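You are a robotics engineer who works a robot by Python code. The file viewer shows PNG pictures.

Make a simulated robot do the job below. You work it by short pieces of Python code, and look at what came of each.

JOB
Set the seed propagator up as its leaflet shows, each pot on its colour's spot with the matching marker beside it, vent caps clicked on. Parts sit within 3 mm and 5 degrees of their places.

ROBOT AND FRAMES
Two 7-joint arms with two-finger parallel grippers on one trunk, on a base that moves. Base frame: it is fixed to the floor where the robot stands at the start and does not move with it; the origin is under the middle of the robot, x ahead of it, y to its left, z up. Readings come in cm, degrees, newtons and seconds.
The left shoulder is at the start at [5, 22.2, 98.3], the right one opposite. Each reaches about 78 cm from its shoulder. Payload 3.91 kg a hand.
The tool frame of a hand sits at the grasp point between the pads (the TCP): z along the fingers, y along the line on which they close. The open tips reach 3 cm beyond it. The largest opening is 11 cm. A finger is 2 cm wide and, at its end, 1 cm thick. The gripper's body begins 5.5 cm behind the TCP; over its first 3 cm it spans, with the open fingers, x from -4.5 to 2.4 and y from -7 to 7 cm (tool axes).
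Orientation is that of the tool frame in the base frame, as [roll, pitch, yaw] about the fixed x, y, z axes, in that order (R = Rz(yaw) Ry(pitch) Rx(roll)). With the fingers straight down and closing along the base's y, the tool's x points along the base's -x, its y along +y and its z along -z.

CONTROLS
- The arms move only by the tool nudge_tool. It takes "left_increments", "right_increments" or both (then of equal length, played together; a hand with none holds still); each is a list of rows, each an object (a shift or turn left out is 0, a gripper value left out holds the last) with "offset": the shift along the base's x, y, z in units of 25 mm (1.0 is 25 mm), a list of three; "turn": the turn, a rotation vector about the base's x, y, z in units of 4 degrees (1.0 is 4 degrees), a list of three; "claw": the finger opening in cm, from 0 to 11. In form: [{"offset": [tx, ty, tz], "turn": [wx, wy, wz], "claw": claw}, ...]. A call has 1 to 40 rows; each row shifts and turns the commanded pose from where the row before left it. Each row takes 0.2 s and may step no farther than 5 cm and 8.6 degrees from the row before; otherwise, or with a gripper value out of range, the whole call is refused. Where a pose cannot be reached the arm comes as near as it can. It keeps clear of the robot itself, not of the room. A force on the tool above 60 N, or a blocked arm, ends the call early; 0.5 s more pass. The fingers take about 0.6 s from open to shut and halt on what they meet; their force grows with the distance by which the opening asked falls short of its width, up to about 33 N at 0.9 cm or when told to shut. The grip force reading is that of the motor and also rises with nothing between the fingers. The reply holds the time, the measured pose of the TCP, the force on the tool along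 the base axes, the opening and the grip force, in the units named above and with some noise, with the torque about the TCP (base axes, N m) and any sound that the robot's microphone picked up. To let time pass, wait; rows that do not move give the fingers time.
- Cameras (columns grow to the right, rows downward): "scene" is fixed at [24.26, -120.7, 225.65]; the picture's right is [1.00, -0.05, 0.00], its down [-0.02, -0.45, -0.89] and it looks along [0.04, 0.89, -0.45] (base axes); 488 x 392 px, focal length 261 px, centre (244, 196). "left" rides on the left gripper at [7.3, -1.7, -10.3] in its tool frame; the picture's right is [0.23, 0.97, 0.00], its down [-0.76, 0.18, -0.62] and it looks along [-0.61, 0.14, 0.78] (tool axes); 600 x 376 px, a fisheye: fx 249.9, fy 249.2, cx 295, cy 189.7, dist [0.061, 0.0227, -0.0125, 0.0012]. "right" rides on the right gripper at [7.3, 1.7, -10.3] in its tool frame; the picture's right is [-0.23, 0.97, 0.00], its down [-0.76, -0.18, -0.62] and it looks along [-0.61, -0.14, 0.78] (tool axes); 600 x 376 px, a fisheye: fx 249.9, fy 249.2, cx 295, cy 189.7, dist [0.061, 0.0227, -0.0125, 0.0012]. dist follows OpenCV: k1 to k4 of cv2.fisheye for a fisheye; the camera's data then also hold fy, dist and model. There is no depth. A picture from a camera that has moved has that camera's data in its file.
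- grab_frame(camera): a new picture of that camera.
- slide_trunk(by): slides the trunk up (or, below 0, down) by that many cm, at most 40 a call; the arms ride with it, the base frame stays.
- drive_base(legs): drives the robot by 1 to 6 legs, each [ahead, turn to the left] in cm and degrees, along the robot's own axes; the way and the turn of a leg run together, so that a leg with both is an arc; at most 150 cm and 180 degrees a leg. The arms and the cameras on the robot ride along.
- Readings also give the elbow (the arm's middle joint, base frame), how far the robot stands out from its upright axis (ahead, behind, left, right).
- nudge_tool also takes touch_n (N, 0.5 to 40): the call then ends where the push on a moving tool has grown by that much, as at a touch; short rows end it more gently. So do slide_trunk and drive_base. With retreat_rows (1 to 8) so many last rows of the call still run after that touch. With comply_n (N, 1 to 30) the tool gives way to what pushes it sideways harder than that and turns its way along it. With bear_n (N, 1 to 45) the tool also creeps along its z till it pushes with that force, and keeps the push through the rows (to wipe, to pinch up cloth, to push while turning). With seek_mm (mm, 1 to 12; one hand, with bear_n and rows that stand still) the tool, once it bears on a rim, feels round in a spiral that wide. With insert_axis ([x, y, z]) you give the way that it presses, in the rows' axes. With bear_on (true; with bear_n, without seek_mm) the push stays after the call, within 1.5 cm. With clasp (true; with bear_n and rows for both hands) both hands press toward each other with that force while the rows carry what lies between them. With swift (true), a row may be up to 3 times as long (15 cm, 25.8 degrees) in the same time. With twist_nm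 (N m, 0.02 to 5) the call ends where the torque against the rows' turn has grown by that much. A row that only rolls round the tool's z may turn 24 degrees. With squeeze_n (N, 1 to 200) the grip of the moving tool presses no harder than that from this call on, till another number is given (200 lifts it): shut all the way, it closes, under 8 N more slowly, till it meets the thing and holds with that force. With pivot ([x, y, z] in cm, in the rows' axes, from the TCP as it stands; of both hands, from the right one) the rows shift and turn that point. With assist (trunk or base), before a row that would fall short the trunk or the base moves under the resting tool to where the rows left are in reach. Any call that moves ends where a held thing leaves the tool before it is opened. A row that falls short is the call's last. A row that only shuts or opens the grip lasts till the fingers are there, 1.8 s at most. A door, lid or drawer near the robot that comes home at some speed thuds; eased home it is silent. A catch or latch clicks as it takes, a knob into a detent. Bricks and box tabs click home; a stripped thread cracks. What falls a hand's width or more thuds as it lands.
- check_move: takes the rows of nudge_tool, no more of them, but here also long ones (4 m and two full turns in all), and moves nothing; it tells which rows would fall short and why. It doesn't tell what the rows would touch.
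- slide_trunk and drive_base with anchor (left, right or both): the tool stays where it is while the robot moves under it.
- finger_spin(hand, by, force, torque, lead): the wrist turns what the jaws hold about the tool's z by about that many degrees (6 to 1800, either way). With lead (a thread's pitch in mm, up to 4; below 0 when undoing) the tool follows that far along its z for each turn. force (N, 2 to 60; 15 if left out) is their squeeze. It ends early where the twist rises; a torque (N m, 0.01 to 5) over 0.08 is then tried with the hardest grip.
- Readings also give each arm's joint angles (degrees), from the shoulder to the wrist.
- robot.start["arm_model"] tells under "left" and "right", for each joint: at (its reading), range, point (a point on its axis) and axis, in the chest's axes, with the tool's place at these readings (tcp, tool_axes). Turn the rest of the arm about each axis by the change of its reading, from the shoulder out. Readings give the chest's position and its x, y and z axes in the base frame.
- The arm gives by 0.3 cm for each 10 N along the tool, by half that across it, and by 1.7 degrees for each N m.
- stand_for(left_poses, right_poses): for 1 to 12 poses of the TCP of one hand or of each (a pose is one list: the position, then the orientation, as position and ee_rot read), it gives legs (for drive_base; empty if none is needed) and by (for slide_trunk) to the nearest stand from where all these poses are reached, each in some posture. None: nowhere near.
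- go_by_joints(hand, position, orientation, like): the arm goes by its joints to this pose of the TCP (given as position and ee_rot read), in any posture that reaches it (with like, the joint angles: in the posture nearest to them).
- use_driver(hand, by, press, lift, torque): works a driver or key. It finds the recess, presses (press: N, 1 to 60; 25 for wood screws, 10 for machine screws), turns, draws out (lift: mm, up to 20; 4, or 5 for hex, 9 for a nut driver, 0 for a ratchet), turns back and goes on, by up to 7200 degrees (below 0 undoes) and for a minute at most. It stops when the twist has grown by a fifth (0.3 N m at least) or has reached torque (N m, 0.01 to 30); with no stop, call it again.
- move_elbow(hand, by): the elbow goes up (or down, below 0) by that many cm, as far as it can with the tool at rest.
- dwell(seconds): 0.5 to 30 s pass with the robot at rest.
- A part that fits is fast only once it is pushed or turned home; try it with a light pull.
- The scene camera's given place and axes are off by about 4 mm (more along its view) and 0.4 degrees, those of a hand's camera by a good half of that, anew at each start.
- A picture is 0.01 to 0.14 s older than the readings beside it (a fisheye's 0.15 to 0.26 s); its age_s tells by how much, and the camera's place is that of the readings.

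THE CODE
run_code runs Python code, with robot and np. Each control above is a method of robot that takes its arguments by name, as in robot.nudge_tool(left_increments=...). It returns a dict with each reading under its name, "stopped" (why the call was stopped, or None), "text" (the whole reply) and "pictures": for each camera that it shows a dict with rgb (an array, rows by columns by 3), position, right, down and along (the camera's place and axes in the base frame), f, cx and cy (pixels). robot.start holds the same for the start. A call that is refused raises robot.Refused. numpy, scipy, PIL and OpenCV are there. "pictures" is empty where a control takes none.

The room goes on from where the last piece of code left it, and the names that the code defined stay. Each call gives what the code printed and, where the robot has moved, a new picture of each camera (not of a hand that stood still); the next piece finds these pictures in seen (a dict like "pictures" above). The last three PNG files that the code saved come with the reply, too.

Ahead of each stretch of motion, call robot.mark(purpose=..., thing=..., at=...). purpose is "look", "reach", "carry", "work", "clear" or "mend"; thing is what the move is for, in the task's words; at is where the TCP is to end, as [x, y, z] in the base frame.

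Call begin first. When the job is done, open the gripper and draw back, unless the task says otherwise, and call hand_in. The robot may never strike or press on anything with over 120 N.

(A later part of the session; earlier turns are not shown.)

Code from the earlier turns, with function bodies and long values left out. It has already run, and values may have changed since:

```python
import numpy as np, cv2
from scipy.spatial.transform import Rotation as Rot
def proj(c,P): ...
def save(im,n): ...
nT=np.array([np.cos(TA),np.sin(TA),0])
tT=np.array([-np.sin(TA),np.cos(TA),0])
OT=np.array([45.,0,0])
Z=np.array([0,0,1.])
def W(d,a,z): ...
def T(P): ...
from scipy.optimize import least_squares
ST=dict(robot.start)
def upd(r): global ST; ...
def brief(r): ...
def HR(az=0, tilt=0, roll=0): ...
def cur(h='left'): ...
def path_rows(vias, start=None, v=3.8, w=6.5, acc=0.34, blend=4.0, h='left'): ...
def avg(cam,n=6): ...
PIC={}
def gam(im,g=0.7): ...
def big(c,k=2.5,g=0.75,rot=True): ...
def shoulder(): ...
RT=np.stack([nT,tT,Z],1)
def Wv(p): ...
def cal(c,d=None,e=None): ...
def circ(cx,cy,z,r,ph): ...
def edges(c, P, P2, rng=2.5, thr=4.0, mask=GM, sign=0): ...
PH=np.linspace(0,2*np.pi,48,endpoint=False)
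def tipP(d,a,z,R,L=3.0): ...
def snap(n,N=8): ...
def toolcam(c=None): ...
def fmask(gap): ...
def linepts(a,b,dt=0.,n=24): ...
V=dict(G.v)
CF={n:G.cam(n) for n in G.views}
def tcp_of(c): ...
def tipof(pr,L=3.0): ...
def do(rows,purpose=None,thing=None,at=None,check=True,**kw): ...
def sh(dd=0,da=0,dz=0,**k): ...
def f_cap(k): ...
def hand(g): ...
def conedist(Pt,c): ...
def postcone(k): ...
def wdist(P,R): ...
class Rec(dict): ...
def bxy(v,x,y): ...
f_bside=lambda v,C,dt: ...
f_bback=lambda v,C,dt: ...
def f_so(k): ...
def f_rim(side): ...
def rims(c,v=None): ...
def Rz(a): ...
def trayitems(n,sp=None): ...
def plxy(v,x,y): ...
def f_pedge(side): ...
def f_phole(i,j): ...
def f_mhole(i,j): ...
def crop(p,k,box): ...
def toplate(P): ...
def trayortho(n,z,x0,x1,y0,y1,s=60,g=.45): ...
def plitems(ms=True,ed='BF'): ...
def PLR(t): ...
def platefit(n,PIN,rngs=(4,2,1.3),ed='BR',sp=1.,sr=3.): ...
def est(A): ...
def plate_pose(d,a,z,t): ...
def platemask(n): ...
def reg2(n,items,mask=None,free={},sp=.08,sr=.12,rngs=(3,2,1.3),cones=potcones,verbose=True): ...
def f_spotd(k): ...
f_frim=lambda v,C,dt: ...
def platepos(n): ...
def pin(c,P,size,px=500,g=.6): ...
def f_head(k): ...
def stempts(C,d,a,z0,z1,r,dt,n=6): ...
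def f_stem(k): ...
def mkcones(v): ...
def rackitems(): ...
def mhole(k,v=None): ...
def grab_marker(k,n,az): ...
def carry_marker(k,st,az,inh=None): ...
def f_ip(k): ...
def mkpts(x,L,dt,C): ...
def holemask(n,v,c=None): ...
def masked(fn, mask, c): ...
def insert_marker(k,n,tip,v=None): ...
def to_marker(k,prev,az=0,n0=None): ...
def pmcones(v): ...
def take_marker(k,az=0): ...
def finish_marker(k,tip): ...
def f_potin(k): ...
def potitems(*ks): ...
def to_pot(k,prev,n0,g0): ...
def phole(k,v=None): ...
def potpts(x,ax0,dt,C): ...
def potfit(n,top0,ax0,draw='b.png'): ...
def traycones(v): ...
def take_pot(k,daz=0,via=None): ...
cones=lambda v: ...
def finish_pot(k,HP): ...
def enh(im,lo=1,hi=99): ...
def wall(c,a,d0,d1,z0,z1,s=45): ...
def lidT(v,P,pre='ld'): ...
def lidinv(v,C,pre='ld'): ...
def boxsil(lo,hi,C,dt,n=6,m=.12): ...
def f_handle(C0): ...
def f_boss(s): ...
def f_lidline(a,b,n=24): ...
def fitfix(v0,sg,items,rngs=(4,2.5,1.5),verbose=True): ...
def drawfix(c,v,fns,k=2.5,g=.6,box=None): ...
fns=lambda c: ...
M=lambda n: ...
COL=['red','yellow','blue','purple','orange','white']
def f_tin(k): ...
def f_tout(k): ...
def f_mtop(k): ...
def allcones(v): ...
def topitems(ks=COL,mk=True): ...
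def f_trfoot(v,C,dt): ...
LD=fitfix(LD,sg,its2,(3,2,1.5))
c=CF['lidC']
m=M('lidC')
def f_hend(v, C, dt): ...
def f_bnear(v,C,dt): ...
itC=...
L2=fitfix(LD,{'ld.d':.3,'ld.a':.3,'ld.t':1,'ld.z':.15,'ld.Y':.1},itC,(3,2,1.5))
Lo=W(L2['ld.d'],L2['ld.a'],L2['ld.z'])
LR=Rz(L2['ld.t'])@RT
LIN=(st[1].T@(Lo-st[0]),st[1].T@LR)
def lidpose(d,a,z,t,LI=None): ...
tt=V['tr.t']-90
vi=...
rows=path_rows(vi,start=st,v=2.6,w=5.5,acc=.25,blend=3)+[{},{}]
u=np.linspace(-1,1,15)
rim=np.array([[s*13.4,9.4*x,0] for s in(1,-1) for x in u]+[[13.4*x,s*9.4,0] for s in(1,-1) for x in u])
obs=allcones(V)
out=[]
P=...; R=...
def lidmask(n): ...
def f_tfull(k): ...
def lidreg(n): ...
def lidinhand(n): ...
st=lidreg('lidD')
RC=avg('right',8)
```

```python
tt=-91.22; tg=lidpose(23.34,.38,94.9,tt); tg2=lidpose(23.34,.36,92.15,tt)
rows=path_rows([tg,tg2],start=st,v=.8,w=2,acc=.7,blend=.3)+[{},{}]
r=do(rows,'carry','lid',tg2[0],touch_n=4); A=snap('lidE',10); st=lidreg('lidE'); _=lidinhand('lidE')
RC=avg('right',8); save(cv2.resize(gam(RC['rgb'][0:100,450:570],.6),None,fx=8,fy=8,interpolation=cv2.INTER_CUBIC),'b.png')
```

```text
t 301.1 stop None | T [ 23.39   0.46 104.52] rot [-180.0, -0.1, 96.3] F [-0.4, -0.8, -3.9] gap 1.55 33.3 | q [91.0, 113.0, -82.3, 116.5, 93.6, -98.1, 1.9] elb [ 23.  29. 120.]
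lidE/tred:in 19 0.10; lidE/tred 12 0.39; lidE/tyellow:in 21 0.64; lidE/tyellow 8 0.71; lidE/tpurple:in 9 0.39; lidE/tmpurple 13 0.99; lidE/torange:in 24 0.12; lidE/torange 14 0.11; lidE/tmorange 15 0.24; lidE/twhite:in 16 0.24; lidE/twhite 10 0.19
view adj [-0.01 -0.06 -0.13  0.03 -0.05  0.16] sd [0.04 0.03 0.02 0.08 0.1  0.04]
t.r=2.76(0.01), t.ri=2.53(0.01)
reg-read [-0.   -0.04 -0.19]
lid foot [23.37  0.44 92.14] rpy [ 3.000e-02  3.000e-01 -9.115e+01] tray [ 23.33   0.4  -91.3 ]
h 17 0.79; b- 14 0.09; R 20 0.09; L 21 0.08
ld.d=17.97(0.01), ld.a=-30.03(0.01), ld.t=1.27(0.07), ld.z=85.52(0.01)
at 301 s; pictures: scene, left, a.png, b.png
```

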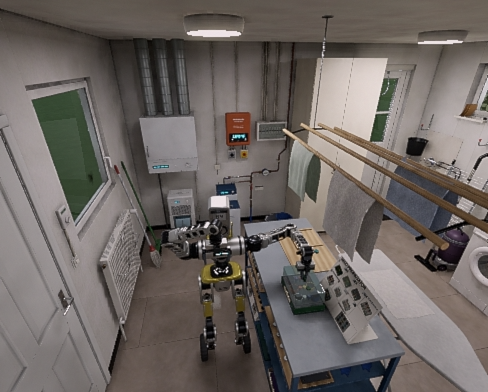

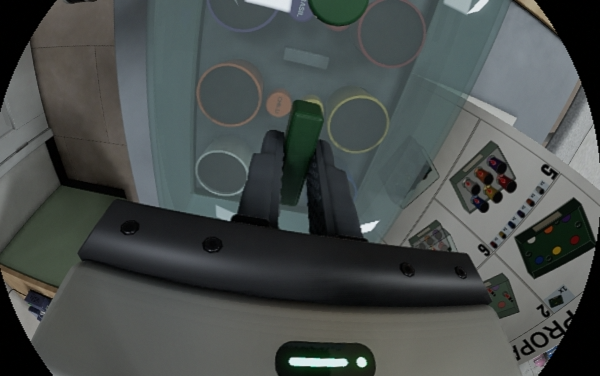

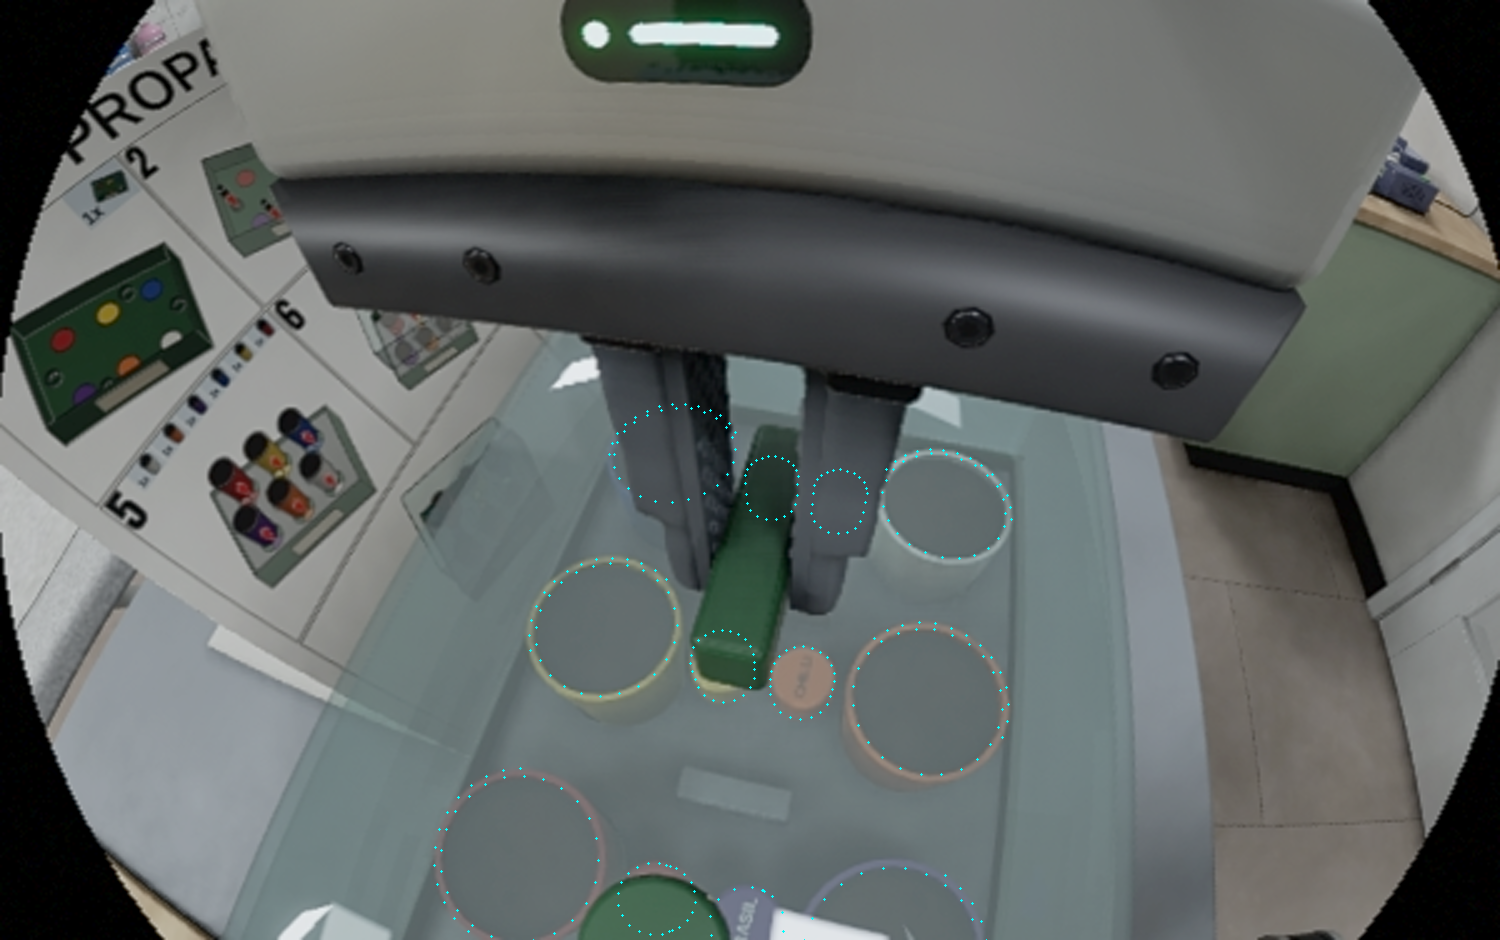

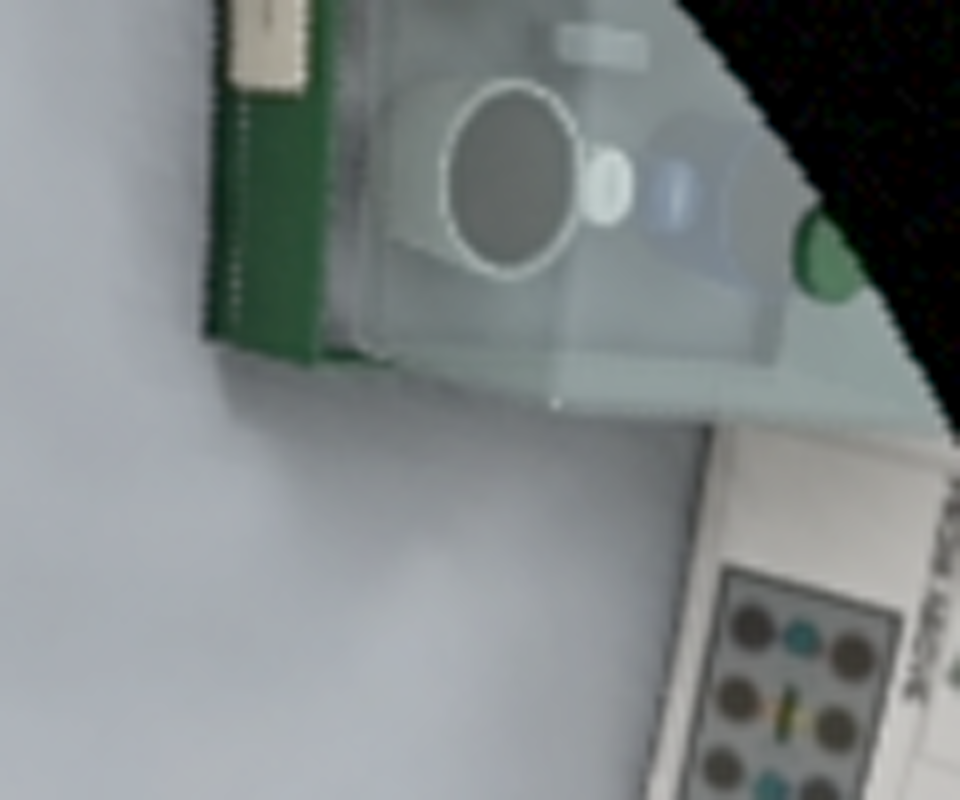

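```python
z0=T(cur()[0])[2]
rows=[sh(-.03,-.04,-.25)]+[sh(dz=-.25)]*4+[sh(dz=-.15)]*7
r=do(rows,'carry','lid',cur()[0]-1.5*Z,touch_n=12); print('went down',z0-T(cur()[0])[2], r['left_ft_torque'])
A=snap('lidF',10); st=lidreg('lidF'); _=lidinhand('lidF')
RC=avg('right',8); save(cv2.resize(gam(RC['rgb'][0:100,450:570],.6),None,fx=8,fy=8,interpolation=cv2.INTER_CUBIC),'b.png')
```

```text
t 303.7 stop None | T [ 23.41   0.52 102.6 ] rot [-179.9, 0.1, 96.3] F [0.8, -1.2, 7.0] gap 1.55 32.9 | q [89.6, 113.5, -85.2, 116.7, 92.2, -93.9, 1.6] elb [ 23.  29. 120.]
went down 1.9200000000000017 [0.1, 0.11, -0.04]
lidF/tred:in 20 0.11; lidF/tred 13 0.21; lidF/tyellow:in 13 0.78; lidF/tyellow 9 0.83; lidF/tpurple:in 9 0.67; lidF/tmpurple 6 0.46; lidF/torange:in 24 0.09; lidF/torange 14 0.05; lidF/tmorange 15 0.31; lidF/twhite:in 17 0.25; lidF/twhite 10 0.12
view adj [ 0.03 -0.04 -0.1   0.08 -0.06  0.04] sd [0.04 0.03 0.02 0.07 0.1  0.04]
t.r=2.55(0.01), t.ri=2.53(0.00)
reg-read [ 0.01 -0.07 -0.13]
lid foot [23.37  0.37 90.31] rpy [ 1.000e-02  6.000e-02 -9.117e+01] tray [ 23.33   0.4  -91.3 ]
h 18 0.56; b- 14 0.06; R 20 0.11; L 21 0.07
ld.d=17.97(0.01), ld.a=-30.03(0.01), ld.t=1.25(0.07), ld.z=85.52(0.01)
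at 304 s; pictures: scene, left, a.png, b.png
```

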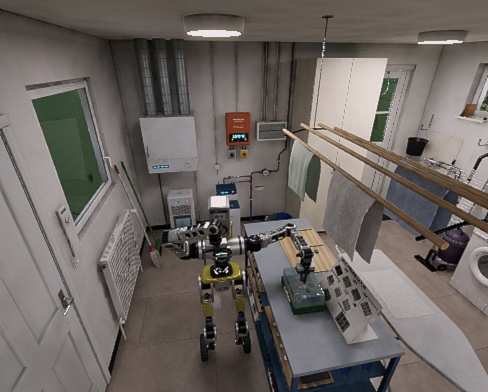

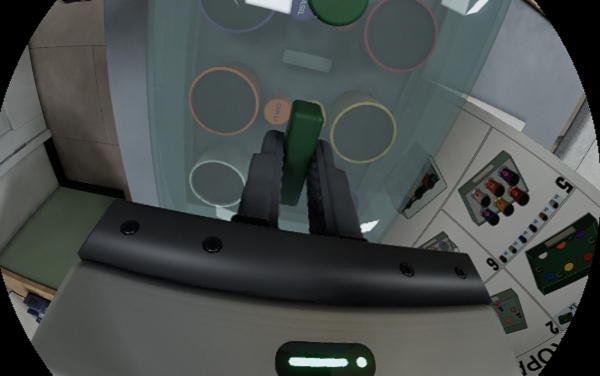

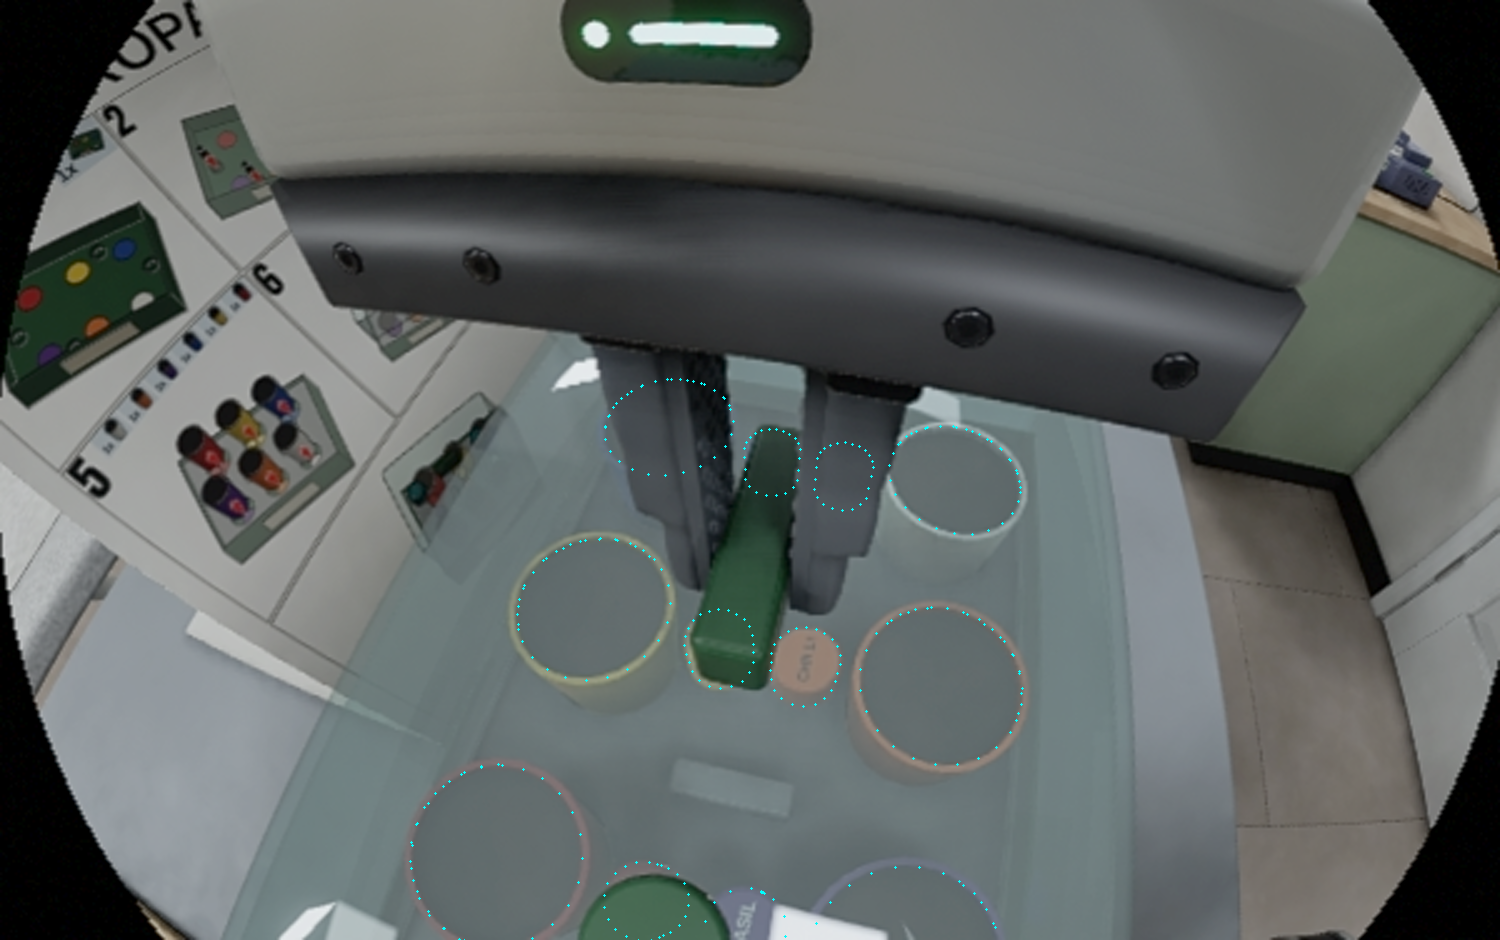

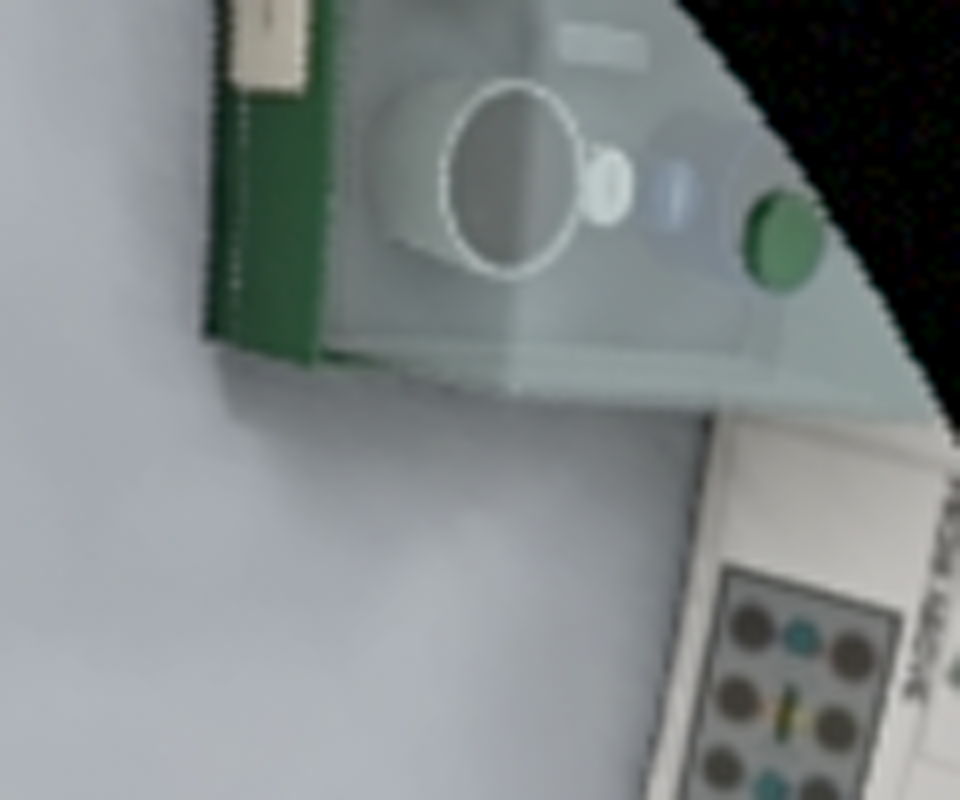

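```python
LT=dict(LD); LT.update({'ld.d':23.37,'ld.a':.37,'ld.t':-91.17,'ld.z':90.33,'ld.Y':9.35})
rows=[sh(dz=.2),{'claw':4.8},sh(dz=.8),sh(dz=1.5),sh(dz=1.5),sh(dz=.7)]
r=do(rows,'clear','lid',cur()[0]+4.7*Z)
A=snap('lidG',10); save(big(A,2.5,.6),'a.png')
ims=[pin(CF[n],W(d,a,87.5),6,400,.6) for n,d,a in(('porange1',30.6,70.8),('pwhite1',51.82,40.1),('ppurple1',30.6,70.8))]
save(np.hstack(ims),'b.png')
```

```text
t 305.5 stop None | T [ 23.37   0.56 106.86] rot [-179.9, 0.1, 96.3] F [-0.5, 0.4, -0.6] gap 4.76 0.2 | q [90.6, 112.2, -77.1, 115.6, 95.8, -102.2, 2.2] elb [ 23.  29. 120.]
at 306 s; pictures: scene, left, a.png, b.png
```

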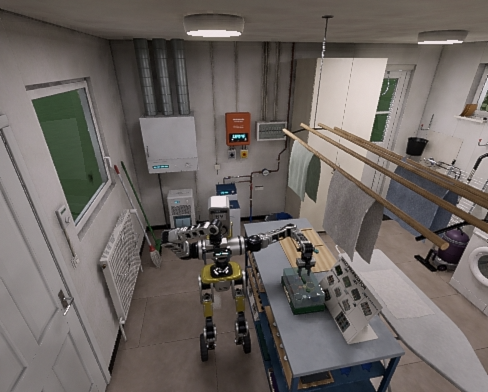

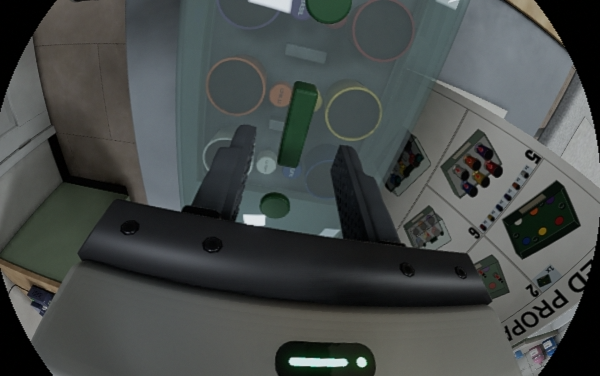

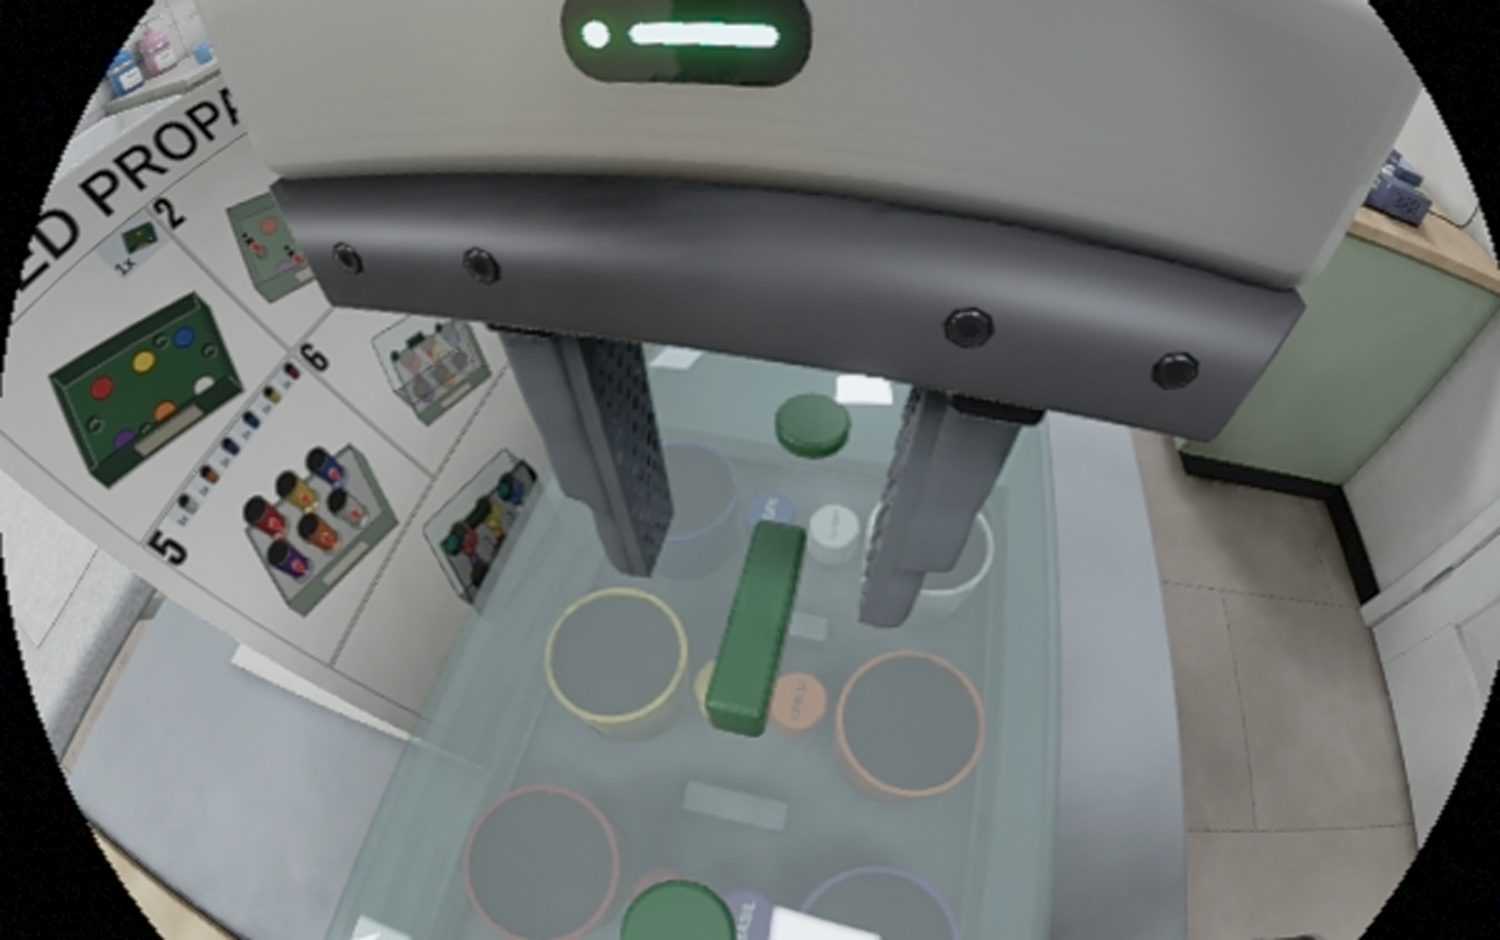

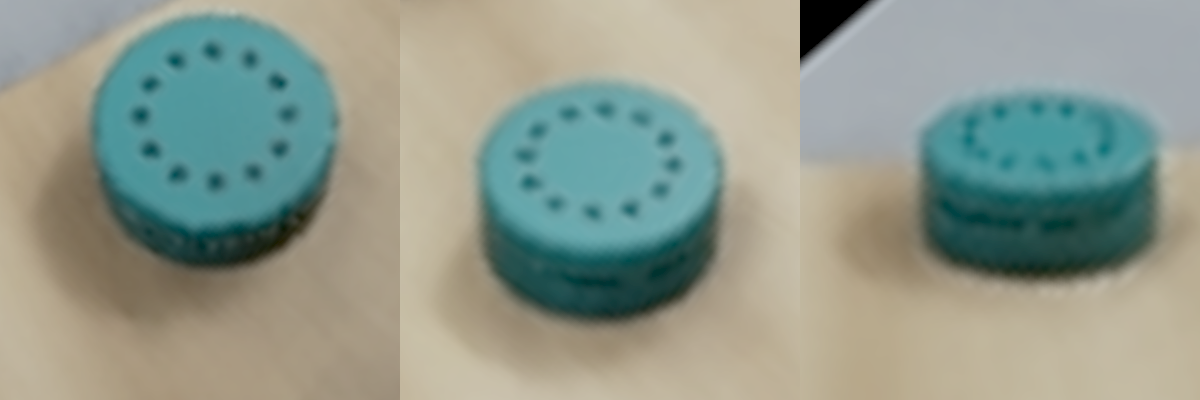

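```python
def lidmask2(n,v,c=None):
    m=fmask(PIC[n]['gap']+.1); c=c or cal(PIC[n]); H=v['ld.H']
    for B in [[[x,y,z] for x in(-3.3,3.3) for y in(-1.1,1.1) for z in(H,H+2.2)]]+[[[s*8.52+(2.1 if s in CAPON else 1.7)*np.cos(t),(2.1 if s in CAPON else 1.7)*np.sin(t),z] for t in PH for z in(H,H+(1.7 if s in CAPON else .7))] for s in(1,-1)]:
        q=proj(c,Wv(lidT(v,B)))
        if np.all(np.abs(q)<3000): cv2.fillConvexPoly(m,cv2.convexHull(np.round(q).astype(np.int32)),0)
    w=(PIC[n]['rgb'].min(-1)>200).astype(np.uint8); m[cv2.dilate(w,np.ones((7,7),np.uint8))>0]=0
    return m
CAPON=[]
n='lidG'; items=[(a,b,dict(thr=2.)) for a,b in topitems() if not(a[1:] in COL)]
p=reg2(n,items,mask=lidmask2(n,LT),cones=allcones,rngs=(2,1.3,1.2),sp=.2,sr=.12)
c=CF[n]; m=M(n)
LT=fitfix(LT,{'ld.d':.3,'ld.a':.3,'ld.t':1,'ld.z':.3,'ld.br':.03},[(c,m,'h',f_handle(lidinv(LT,c['position'])),6),(c,m,'b+',f_boss(1),6),(c,m,'b-',f_boss(-1),6)],(3,2,1.3))
save(drawfix(c,LT,[f_handle(lidinv(LT,c['position'])),f_boss(1),f_boss(-1)]),'a.png')
print(lidT(LT,[[s*LT['ld.bx'],0,LT['ld.H']+LT['ld.bh']] for s in(1,-1)]))
V['cap2.d'],V['cap2.a']=30.55,70.7
ci=[(CF[n],M(n),n+'/2',f_cap('cap2'),5) for n in('porange1','ppurple1','pots','ppurple3','porange3')]+[(CF[n],M(n),n+'/1',f_cap('cap1'),5) for n in('pwhite1','pyellow1','porange1','lidA','lidB')]
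VV=fitfix(V,{'cap2.d':1,'cap2.a':1,'cap1.d':.5,'cap1.a':.5,'cap.r':.1,'cap.h':.1},ci,(4,2.5,1.5))
```

```text
lidG/tred:in 21 0.11; lidG/tyellow:in 24 0.55; lidG/tblue:in 13 0.35; lidG/tmblue 8 0.43; lidG/tpurple:in 9 0.49; lidG/tmpurple 13 0.37; lidG/torange:in 24 0.13; lidG/tmorange 12 0.21; lidG/tmwhite 16 0.15
view adj [-0.03 -0.06 -0.29 -0.01  0.02  0.15] sd [0.04 0.04 0.02 0.09 0.1  0.05]

h 32 0.45; b+ 24 0.14; b- 16 0.15
ld.d=23.36(0.01), ld.a=0.35(0.01), ld.t=-91.26(0.06), ld.z=90.18(0.03), ld.br=1.38(0.01)
[[23.17631012 -8.16347001 99.67965417]
 [23.55202753  8.8653469  99.67965417]]
porange1/2 29 0.21; ppurple1/2 30 0.51; pots/2 30 0.49; ppurple3/2 30 0.30; porange3/2 30 0.27; pwhite1/1 30 0.05; pyellow1/1 13 0.52; porange1/1 16 0.13; lidA/1 29 0.16; lidB/1 27 0.26
cap2.d=31.28(0.01), cap2.a=71.52(0.02), cap1.d=51.82(0.01), cap1.a=40.11(0.01), cap.r=1.82(0.01), cap.h=1.48(0.02)
at 306 s; pictures: a.png
```

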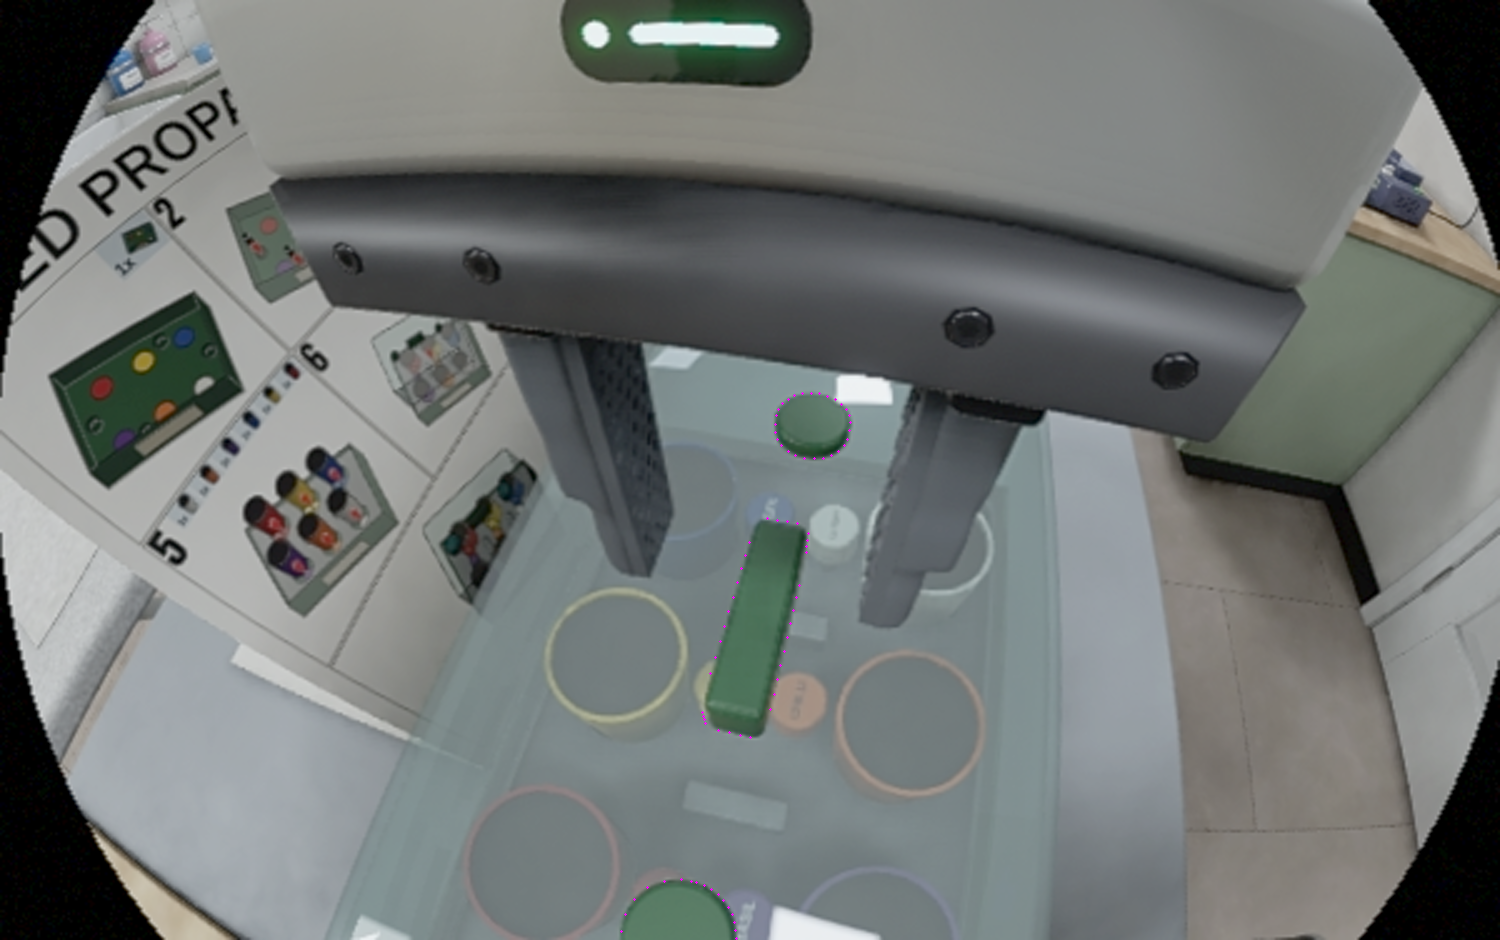

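```python
for k in('cap1.d','cap1.a','cap2.d','cap2.a','cap.r','cap.h'): V[k]=VV[k]
LT['ld.z']=90.3
b0=np.array([*ST['robot x, y, heading'][:2],0]); at=b0+Rz(26.5)@(cur()[0]-b0)
robot.mark(purpose='reach',thing='vent cap',at=[round(float(x),1) for x in at])
r=upd(robot.drive_base(legs=[[0,26.5]])); brief(r); print(r['robot x, y, heading'],T(shoulder()))
A=snap('capA',10); save(big(A,2.5,.6),'a.png')
for tl in(6,8,10): print(tl,wdist(tipP(V['cap1.d'],V['cap1.a'],87.1,HR(8,tl)),HR(8,tl)))
print(wdist(tipP(V['cap2.d'],V['cap2.a'],87.0,HR(0,0)),HR(0,0)))
```

```text
t 307.4 stop None | T [ 28.32  25.46 106.96] rot [-179.9, 0.0, 122.8] F [0.4, -0.3, 0.4] gap 4.76 0.1 | q [90.5, 112.1, -77.0, 115.5, 95.8, -102.2, 2.2] elb [ 15.  51. 120.]
[14.8, 19.98, -55.5] [ -5.37935636  29.43891656 119.41      ]
6 56.9
8 56.1
10 55.4
56.8
at 307 s; pictures: scene, right, left, a.png
```

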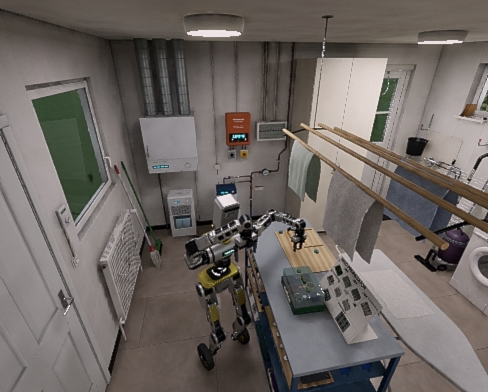

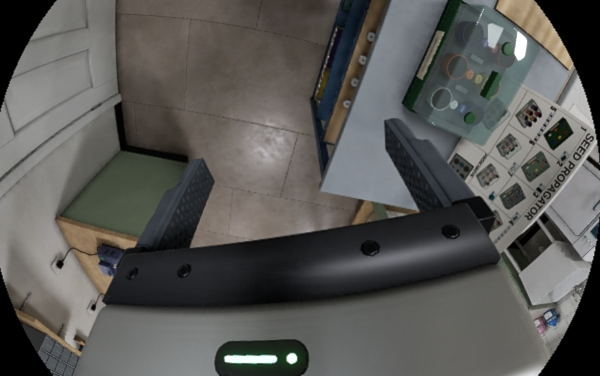

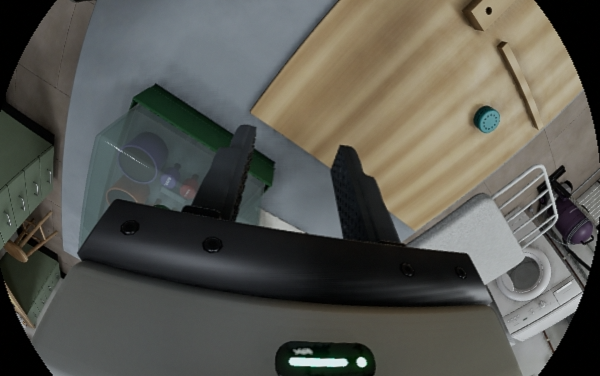

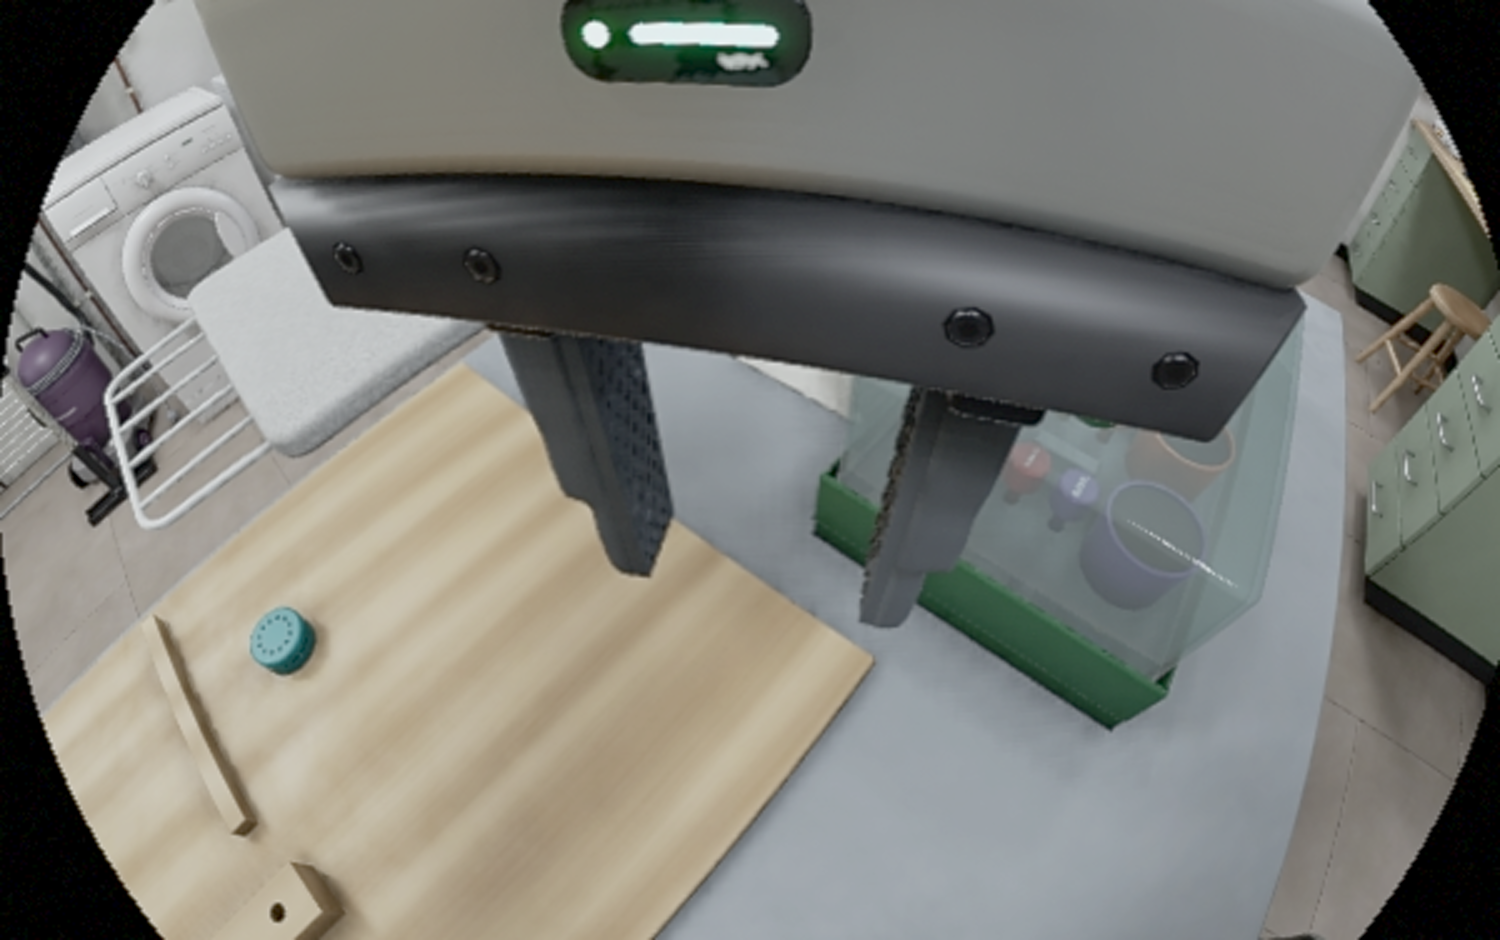

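```python
c=cal(PIC['capA']); v=fitfix(V,{'cap1.d':1,'cap1.a':1},[(c,M('capA'),'c',f_cap('cap1'),5)],(5,3,1.5))
R=HR(0,8); Ph=tipP(v['cap1.d'],v['cap1.a'],90.1,R)
rows=path_rows([(Ph+4*Z-2.5*nT-1.5*tT,R,5.0),(Ph,R)],start=est(PIC['capA']),blend=3.5,v=3.4)+[{},{}]
r=do(rows,'reach','vent cap',Ph)
A=snap('c1h',10); c=cal(A); v1=fitfix(v,{'cap1.d':1,'cap1.a':1,'bz':.3},[(c,M('c1h'),'c',f_cap('cap1'),5)],(5,3,1.5,1.3))
save(drawfix(c,v1,[f_cap('cap1')]),'a.png'); print(np.round(tipof(tcp_of(c)),2),np.round(tipof(cur()),2))
```

```text
c 30 0.16
cap1.d=51.71(0.03), cap1.a=40.14(0.02)
t 310.9 stop None | T [51.44 40.19 93.26] rot [180.0, 8.3, -172.4] F [-0.3, -0.6, 0.2] gap 4.98 0.2 | q [83.6, 95.3, -105.3, 45.7, 104.1, -67.1, 11.7] elb [ 21.  44. 119.]
c 30 0.07
cap1.d=51.54(0.03), cap1.a=39.99(0.01), bz=87.00(0.04)
[51.56 40.04 90.3 ] [51.87 40.19 90.29]
at 311 s; pictures: scene, left, a.png
```

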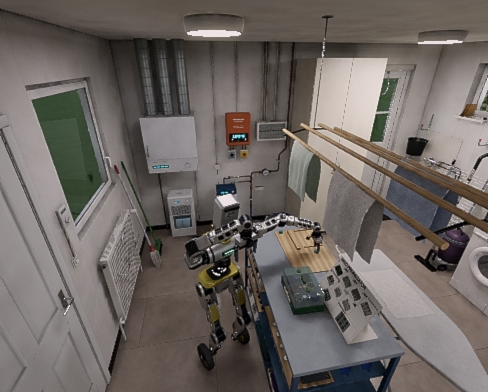

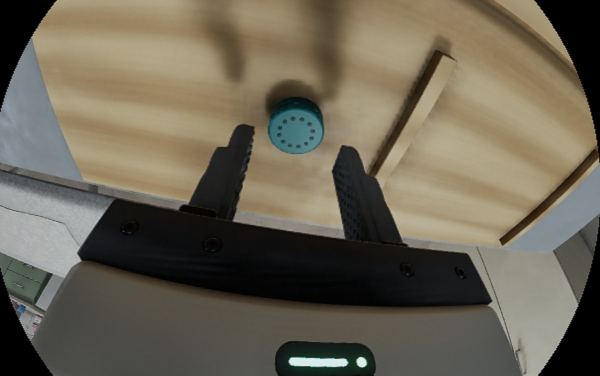

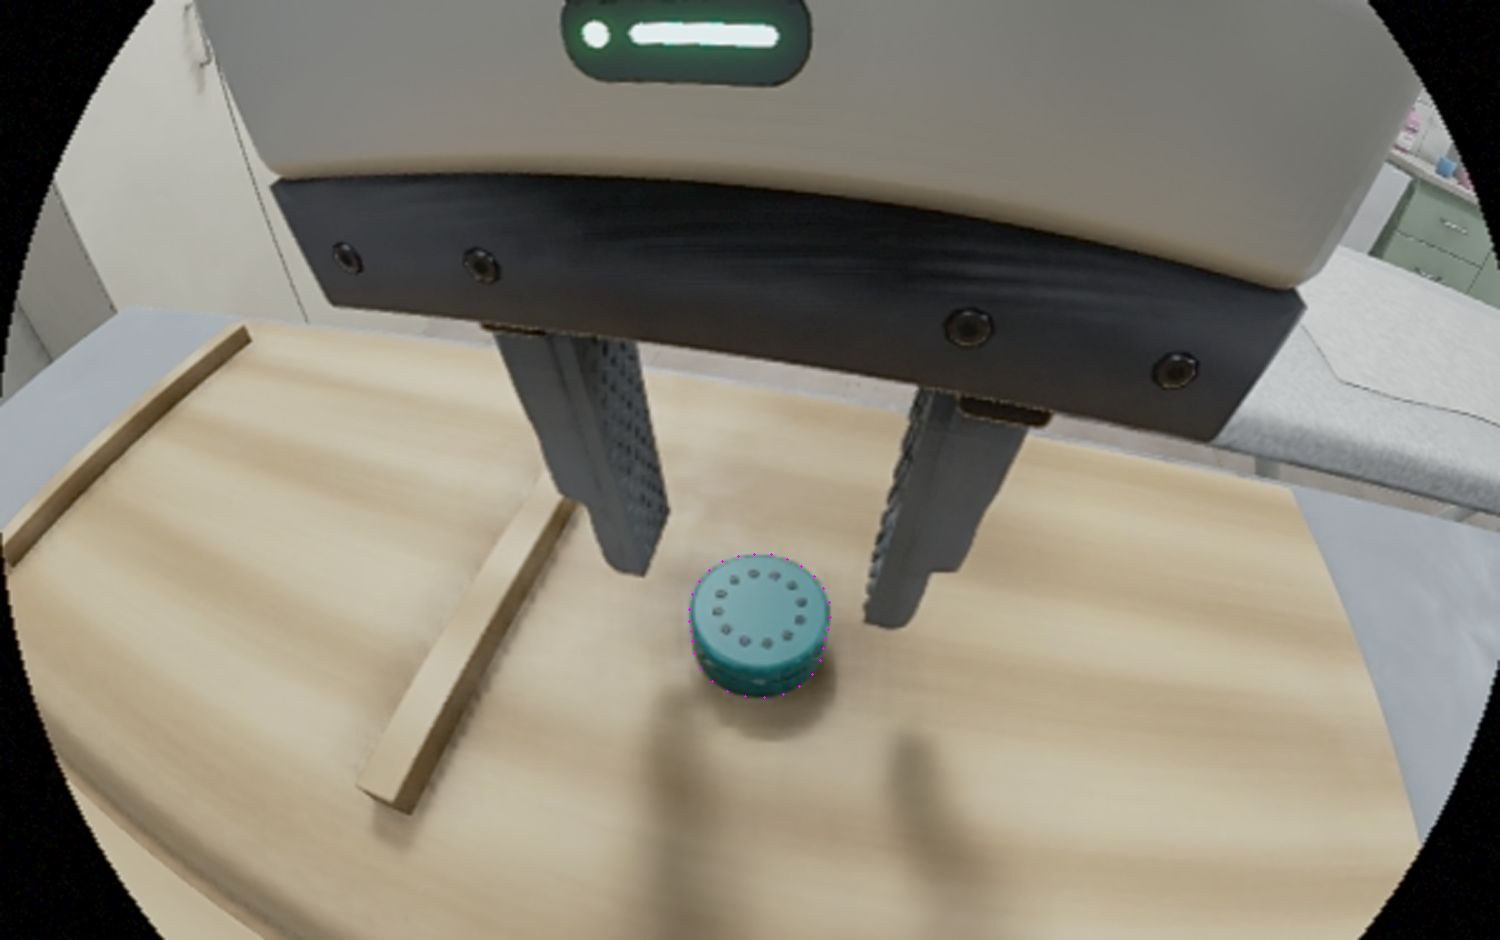

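```python
st=tcp_of(c); R=HR(0,8); Pg=tipP(51.60+.07,39.99,87.37,R)
rows=path_rows([(Pg+1.5*Z,R),(Pg,R)],start=st,v=1.5,w=5,acc=.5,blend=.8)+[{},{'claw':0.0},{}]
r=do(rows,'reach','vent cap',Pg,squeeze_n=200)
A=snap('c1g',10)
def cappts(x,ax0,dt,C):
    # x: bottom centre (3), lean (2) in tool frame; ax0 = up axis in tool frame
    up=Rot.from_rotvec(np.radians([x[3],x[4],0])).as_matrix()@ax0; b=x[:3]; h=V['cap.h']; r=V['cap.r']
    e1=(C-b)-up*((C-b)@up); e1/=np.linalg.norm(e1); e2=np.cross(up,e1)
    cir=lambda o,r,ph:o+r*(np.cos(ph)[:,None]*e1+np.sin(ph)[:,None]*e2)
    return np.vstack([cir(b,r,np.linspace(-1.15,1.15,18)+dt),cir(b+up*h,r,np.pi+np.linspace(-1.3,1.3,20)+dt)]),up
def capfit(n,b0,ax0,draw='b.png',sl=1.):
    c=cal(toolcam(PIC[n])); c['_f']=PIC[n]['rgb'].astype(np.float32); C=c['position']; x=np.r_[b0,0,0]; x0=x.copy(); m=fmask(PIC[n]['gap']+.2)
    sg=np.array([.3,.1,.15,sl,sl])
    for rg in(3,2,1.3,1.3):
        e,nn,ok=edges(c,cappts(x,ax0,0,C)[0],cappts(x,ax0,.01,C)[0],rg,mask=m,thr=3)
        def f(x):
            o=((proj(c,cappts(x,ax0,0,C)[0])-e)*nn).sum(1)[ok]/.25; return np.r_[np.sign(o)*np.sqrt(np.log1p(o*o))*.7,(x-x0)/sg]
        x=least_squares(f,x).x
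    P,up=cappts(x,ax0,0,C); print('cap foot',np.round(x[:3],2),'from',np.round(b0,2),'lean',np.round(x[3:5],2),ok.sum())
    k=7; im=cv2.resize(gam(PIC[n]['rgb'][80:200,230:360],.55),None,fx=k,fy=k,interpolation=cv2.INTER_CUBIC)
    for q in proj(c,P): cv2.circle(im,(int((q[0]-230+.5)*k),int((q[1]-80+.5)*k)),1,(255,0,255),-1)
    if draw: save(im[::-1,::-1].copy(),draw)
    return x[:3],up
e=est(A); up0=e[1].T@Z; b0=R.T@(W(51.6,39.99,86.92)-Pg)
CB=capfit('c1g',b0,up0,sl=.3)
```

```text
t 312.8 stop None | T [51.5  40.06 90.24] rot [179.8, 7.7, -172.5] F [-0.6, 1.0, -0.2] gap 3.57 33.3 | q [79.0, 90.9, -112.0, 40.7, 114.9, -61.7, 8.4] elb [ 22.  42. 118.]
cap foot [ 0.23 -0.04  3.2 ] from [ 0.13 -0.    3.44] lean [-0.06 -0.11] 33
at 313 s; pictures: scene, left, b.png
```

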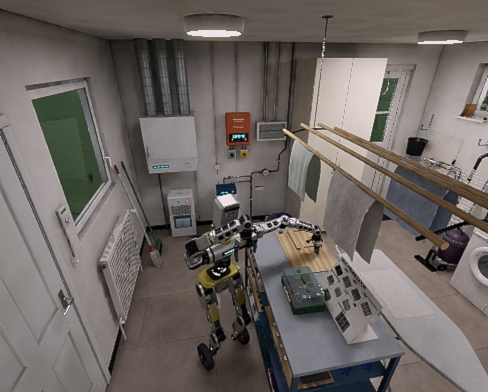

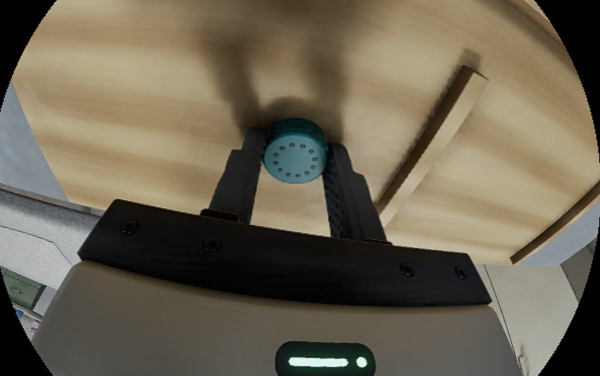

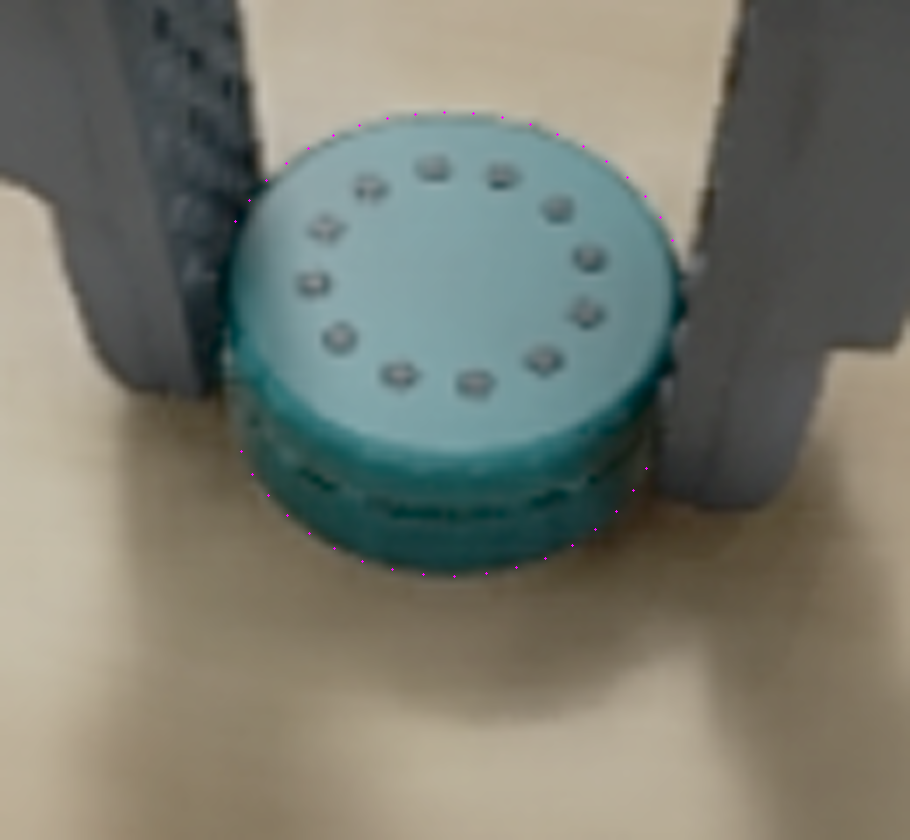

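```python
BOSS={s:lidT(LT,[s*LT['ld.bx'],0,LT['ld.H']+LT['ld.bh']])[0] for s in(1,-1)}; print(BOSS)
def cappose(d,a,z,az,CB,R0):
    R=Rz(az)@R0; R=Rot.from_rotvec(np.cross(R@CB[1],Z)).as_matrix()@R; return (W(d,a,z)-R@CB[0],R)
st=est(PIC['c1g']); f0=T(st[0]+st[1]@CB[0]); B=BOSS[1]
vi=[cappose(f0[0]-.2,f0[1]-.2,f0[2]+4.5,0,CB,st[1]),cappose(38,19,103.4,0,CB,st[1]),cappose(B[0]+1,B[1]+2,103.7,0,CB,st[1]),cappose(B[0],B[1]+.1,101.6,0,CB,st[1])]
rows=path_rows(vi,start=st,v=3.6,acc=.28,blend=4)+[{},{}]
r=do(rows,'carry','vent cap',vi[-1][0])
A=snap('c1b',10); save(big(A,2.5,.6),'a.png'); CB2=capfit('c1b',*CB,sl=.5)
```

```text
{1: array([23.17631012, -8.16347001, 99.7989562 ]), -1: array([23.55202753,  8.8653469 , 99.7989562 ])}
t 317.5 stop None | T [ 22.93  -8.02 104.78] rot [-179.9, 7.6, -172.4] F [0.2, 0.2, -0.9] gap 3.57 33.0 | q [91.5, 49.4, -84.4, 85.7, 82.8, -98.0, 98.5] elb [ 23.  20. 120.]
cap foot [ 0.23 -0.04  3.23] from [ 0.23 -0.04  3.2 ] lean [ 0.01 -0.2 ] 31
at 318 s; pictures: scene, left, a.png, b.png
```

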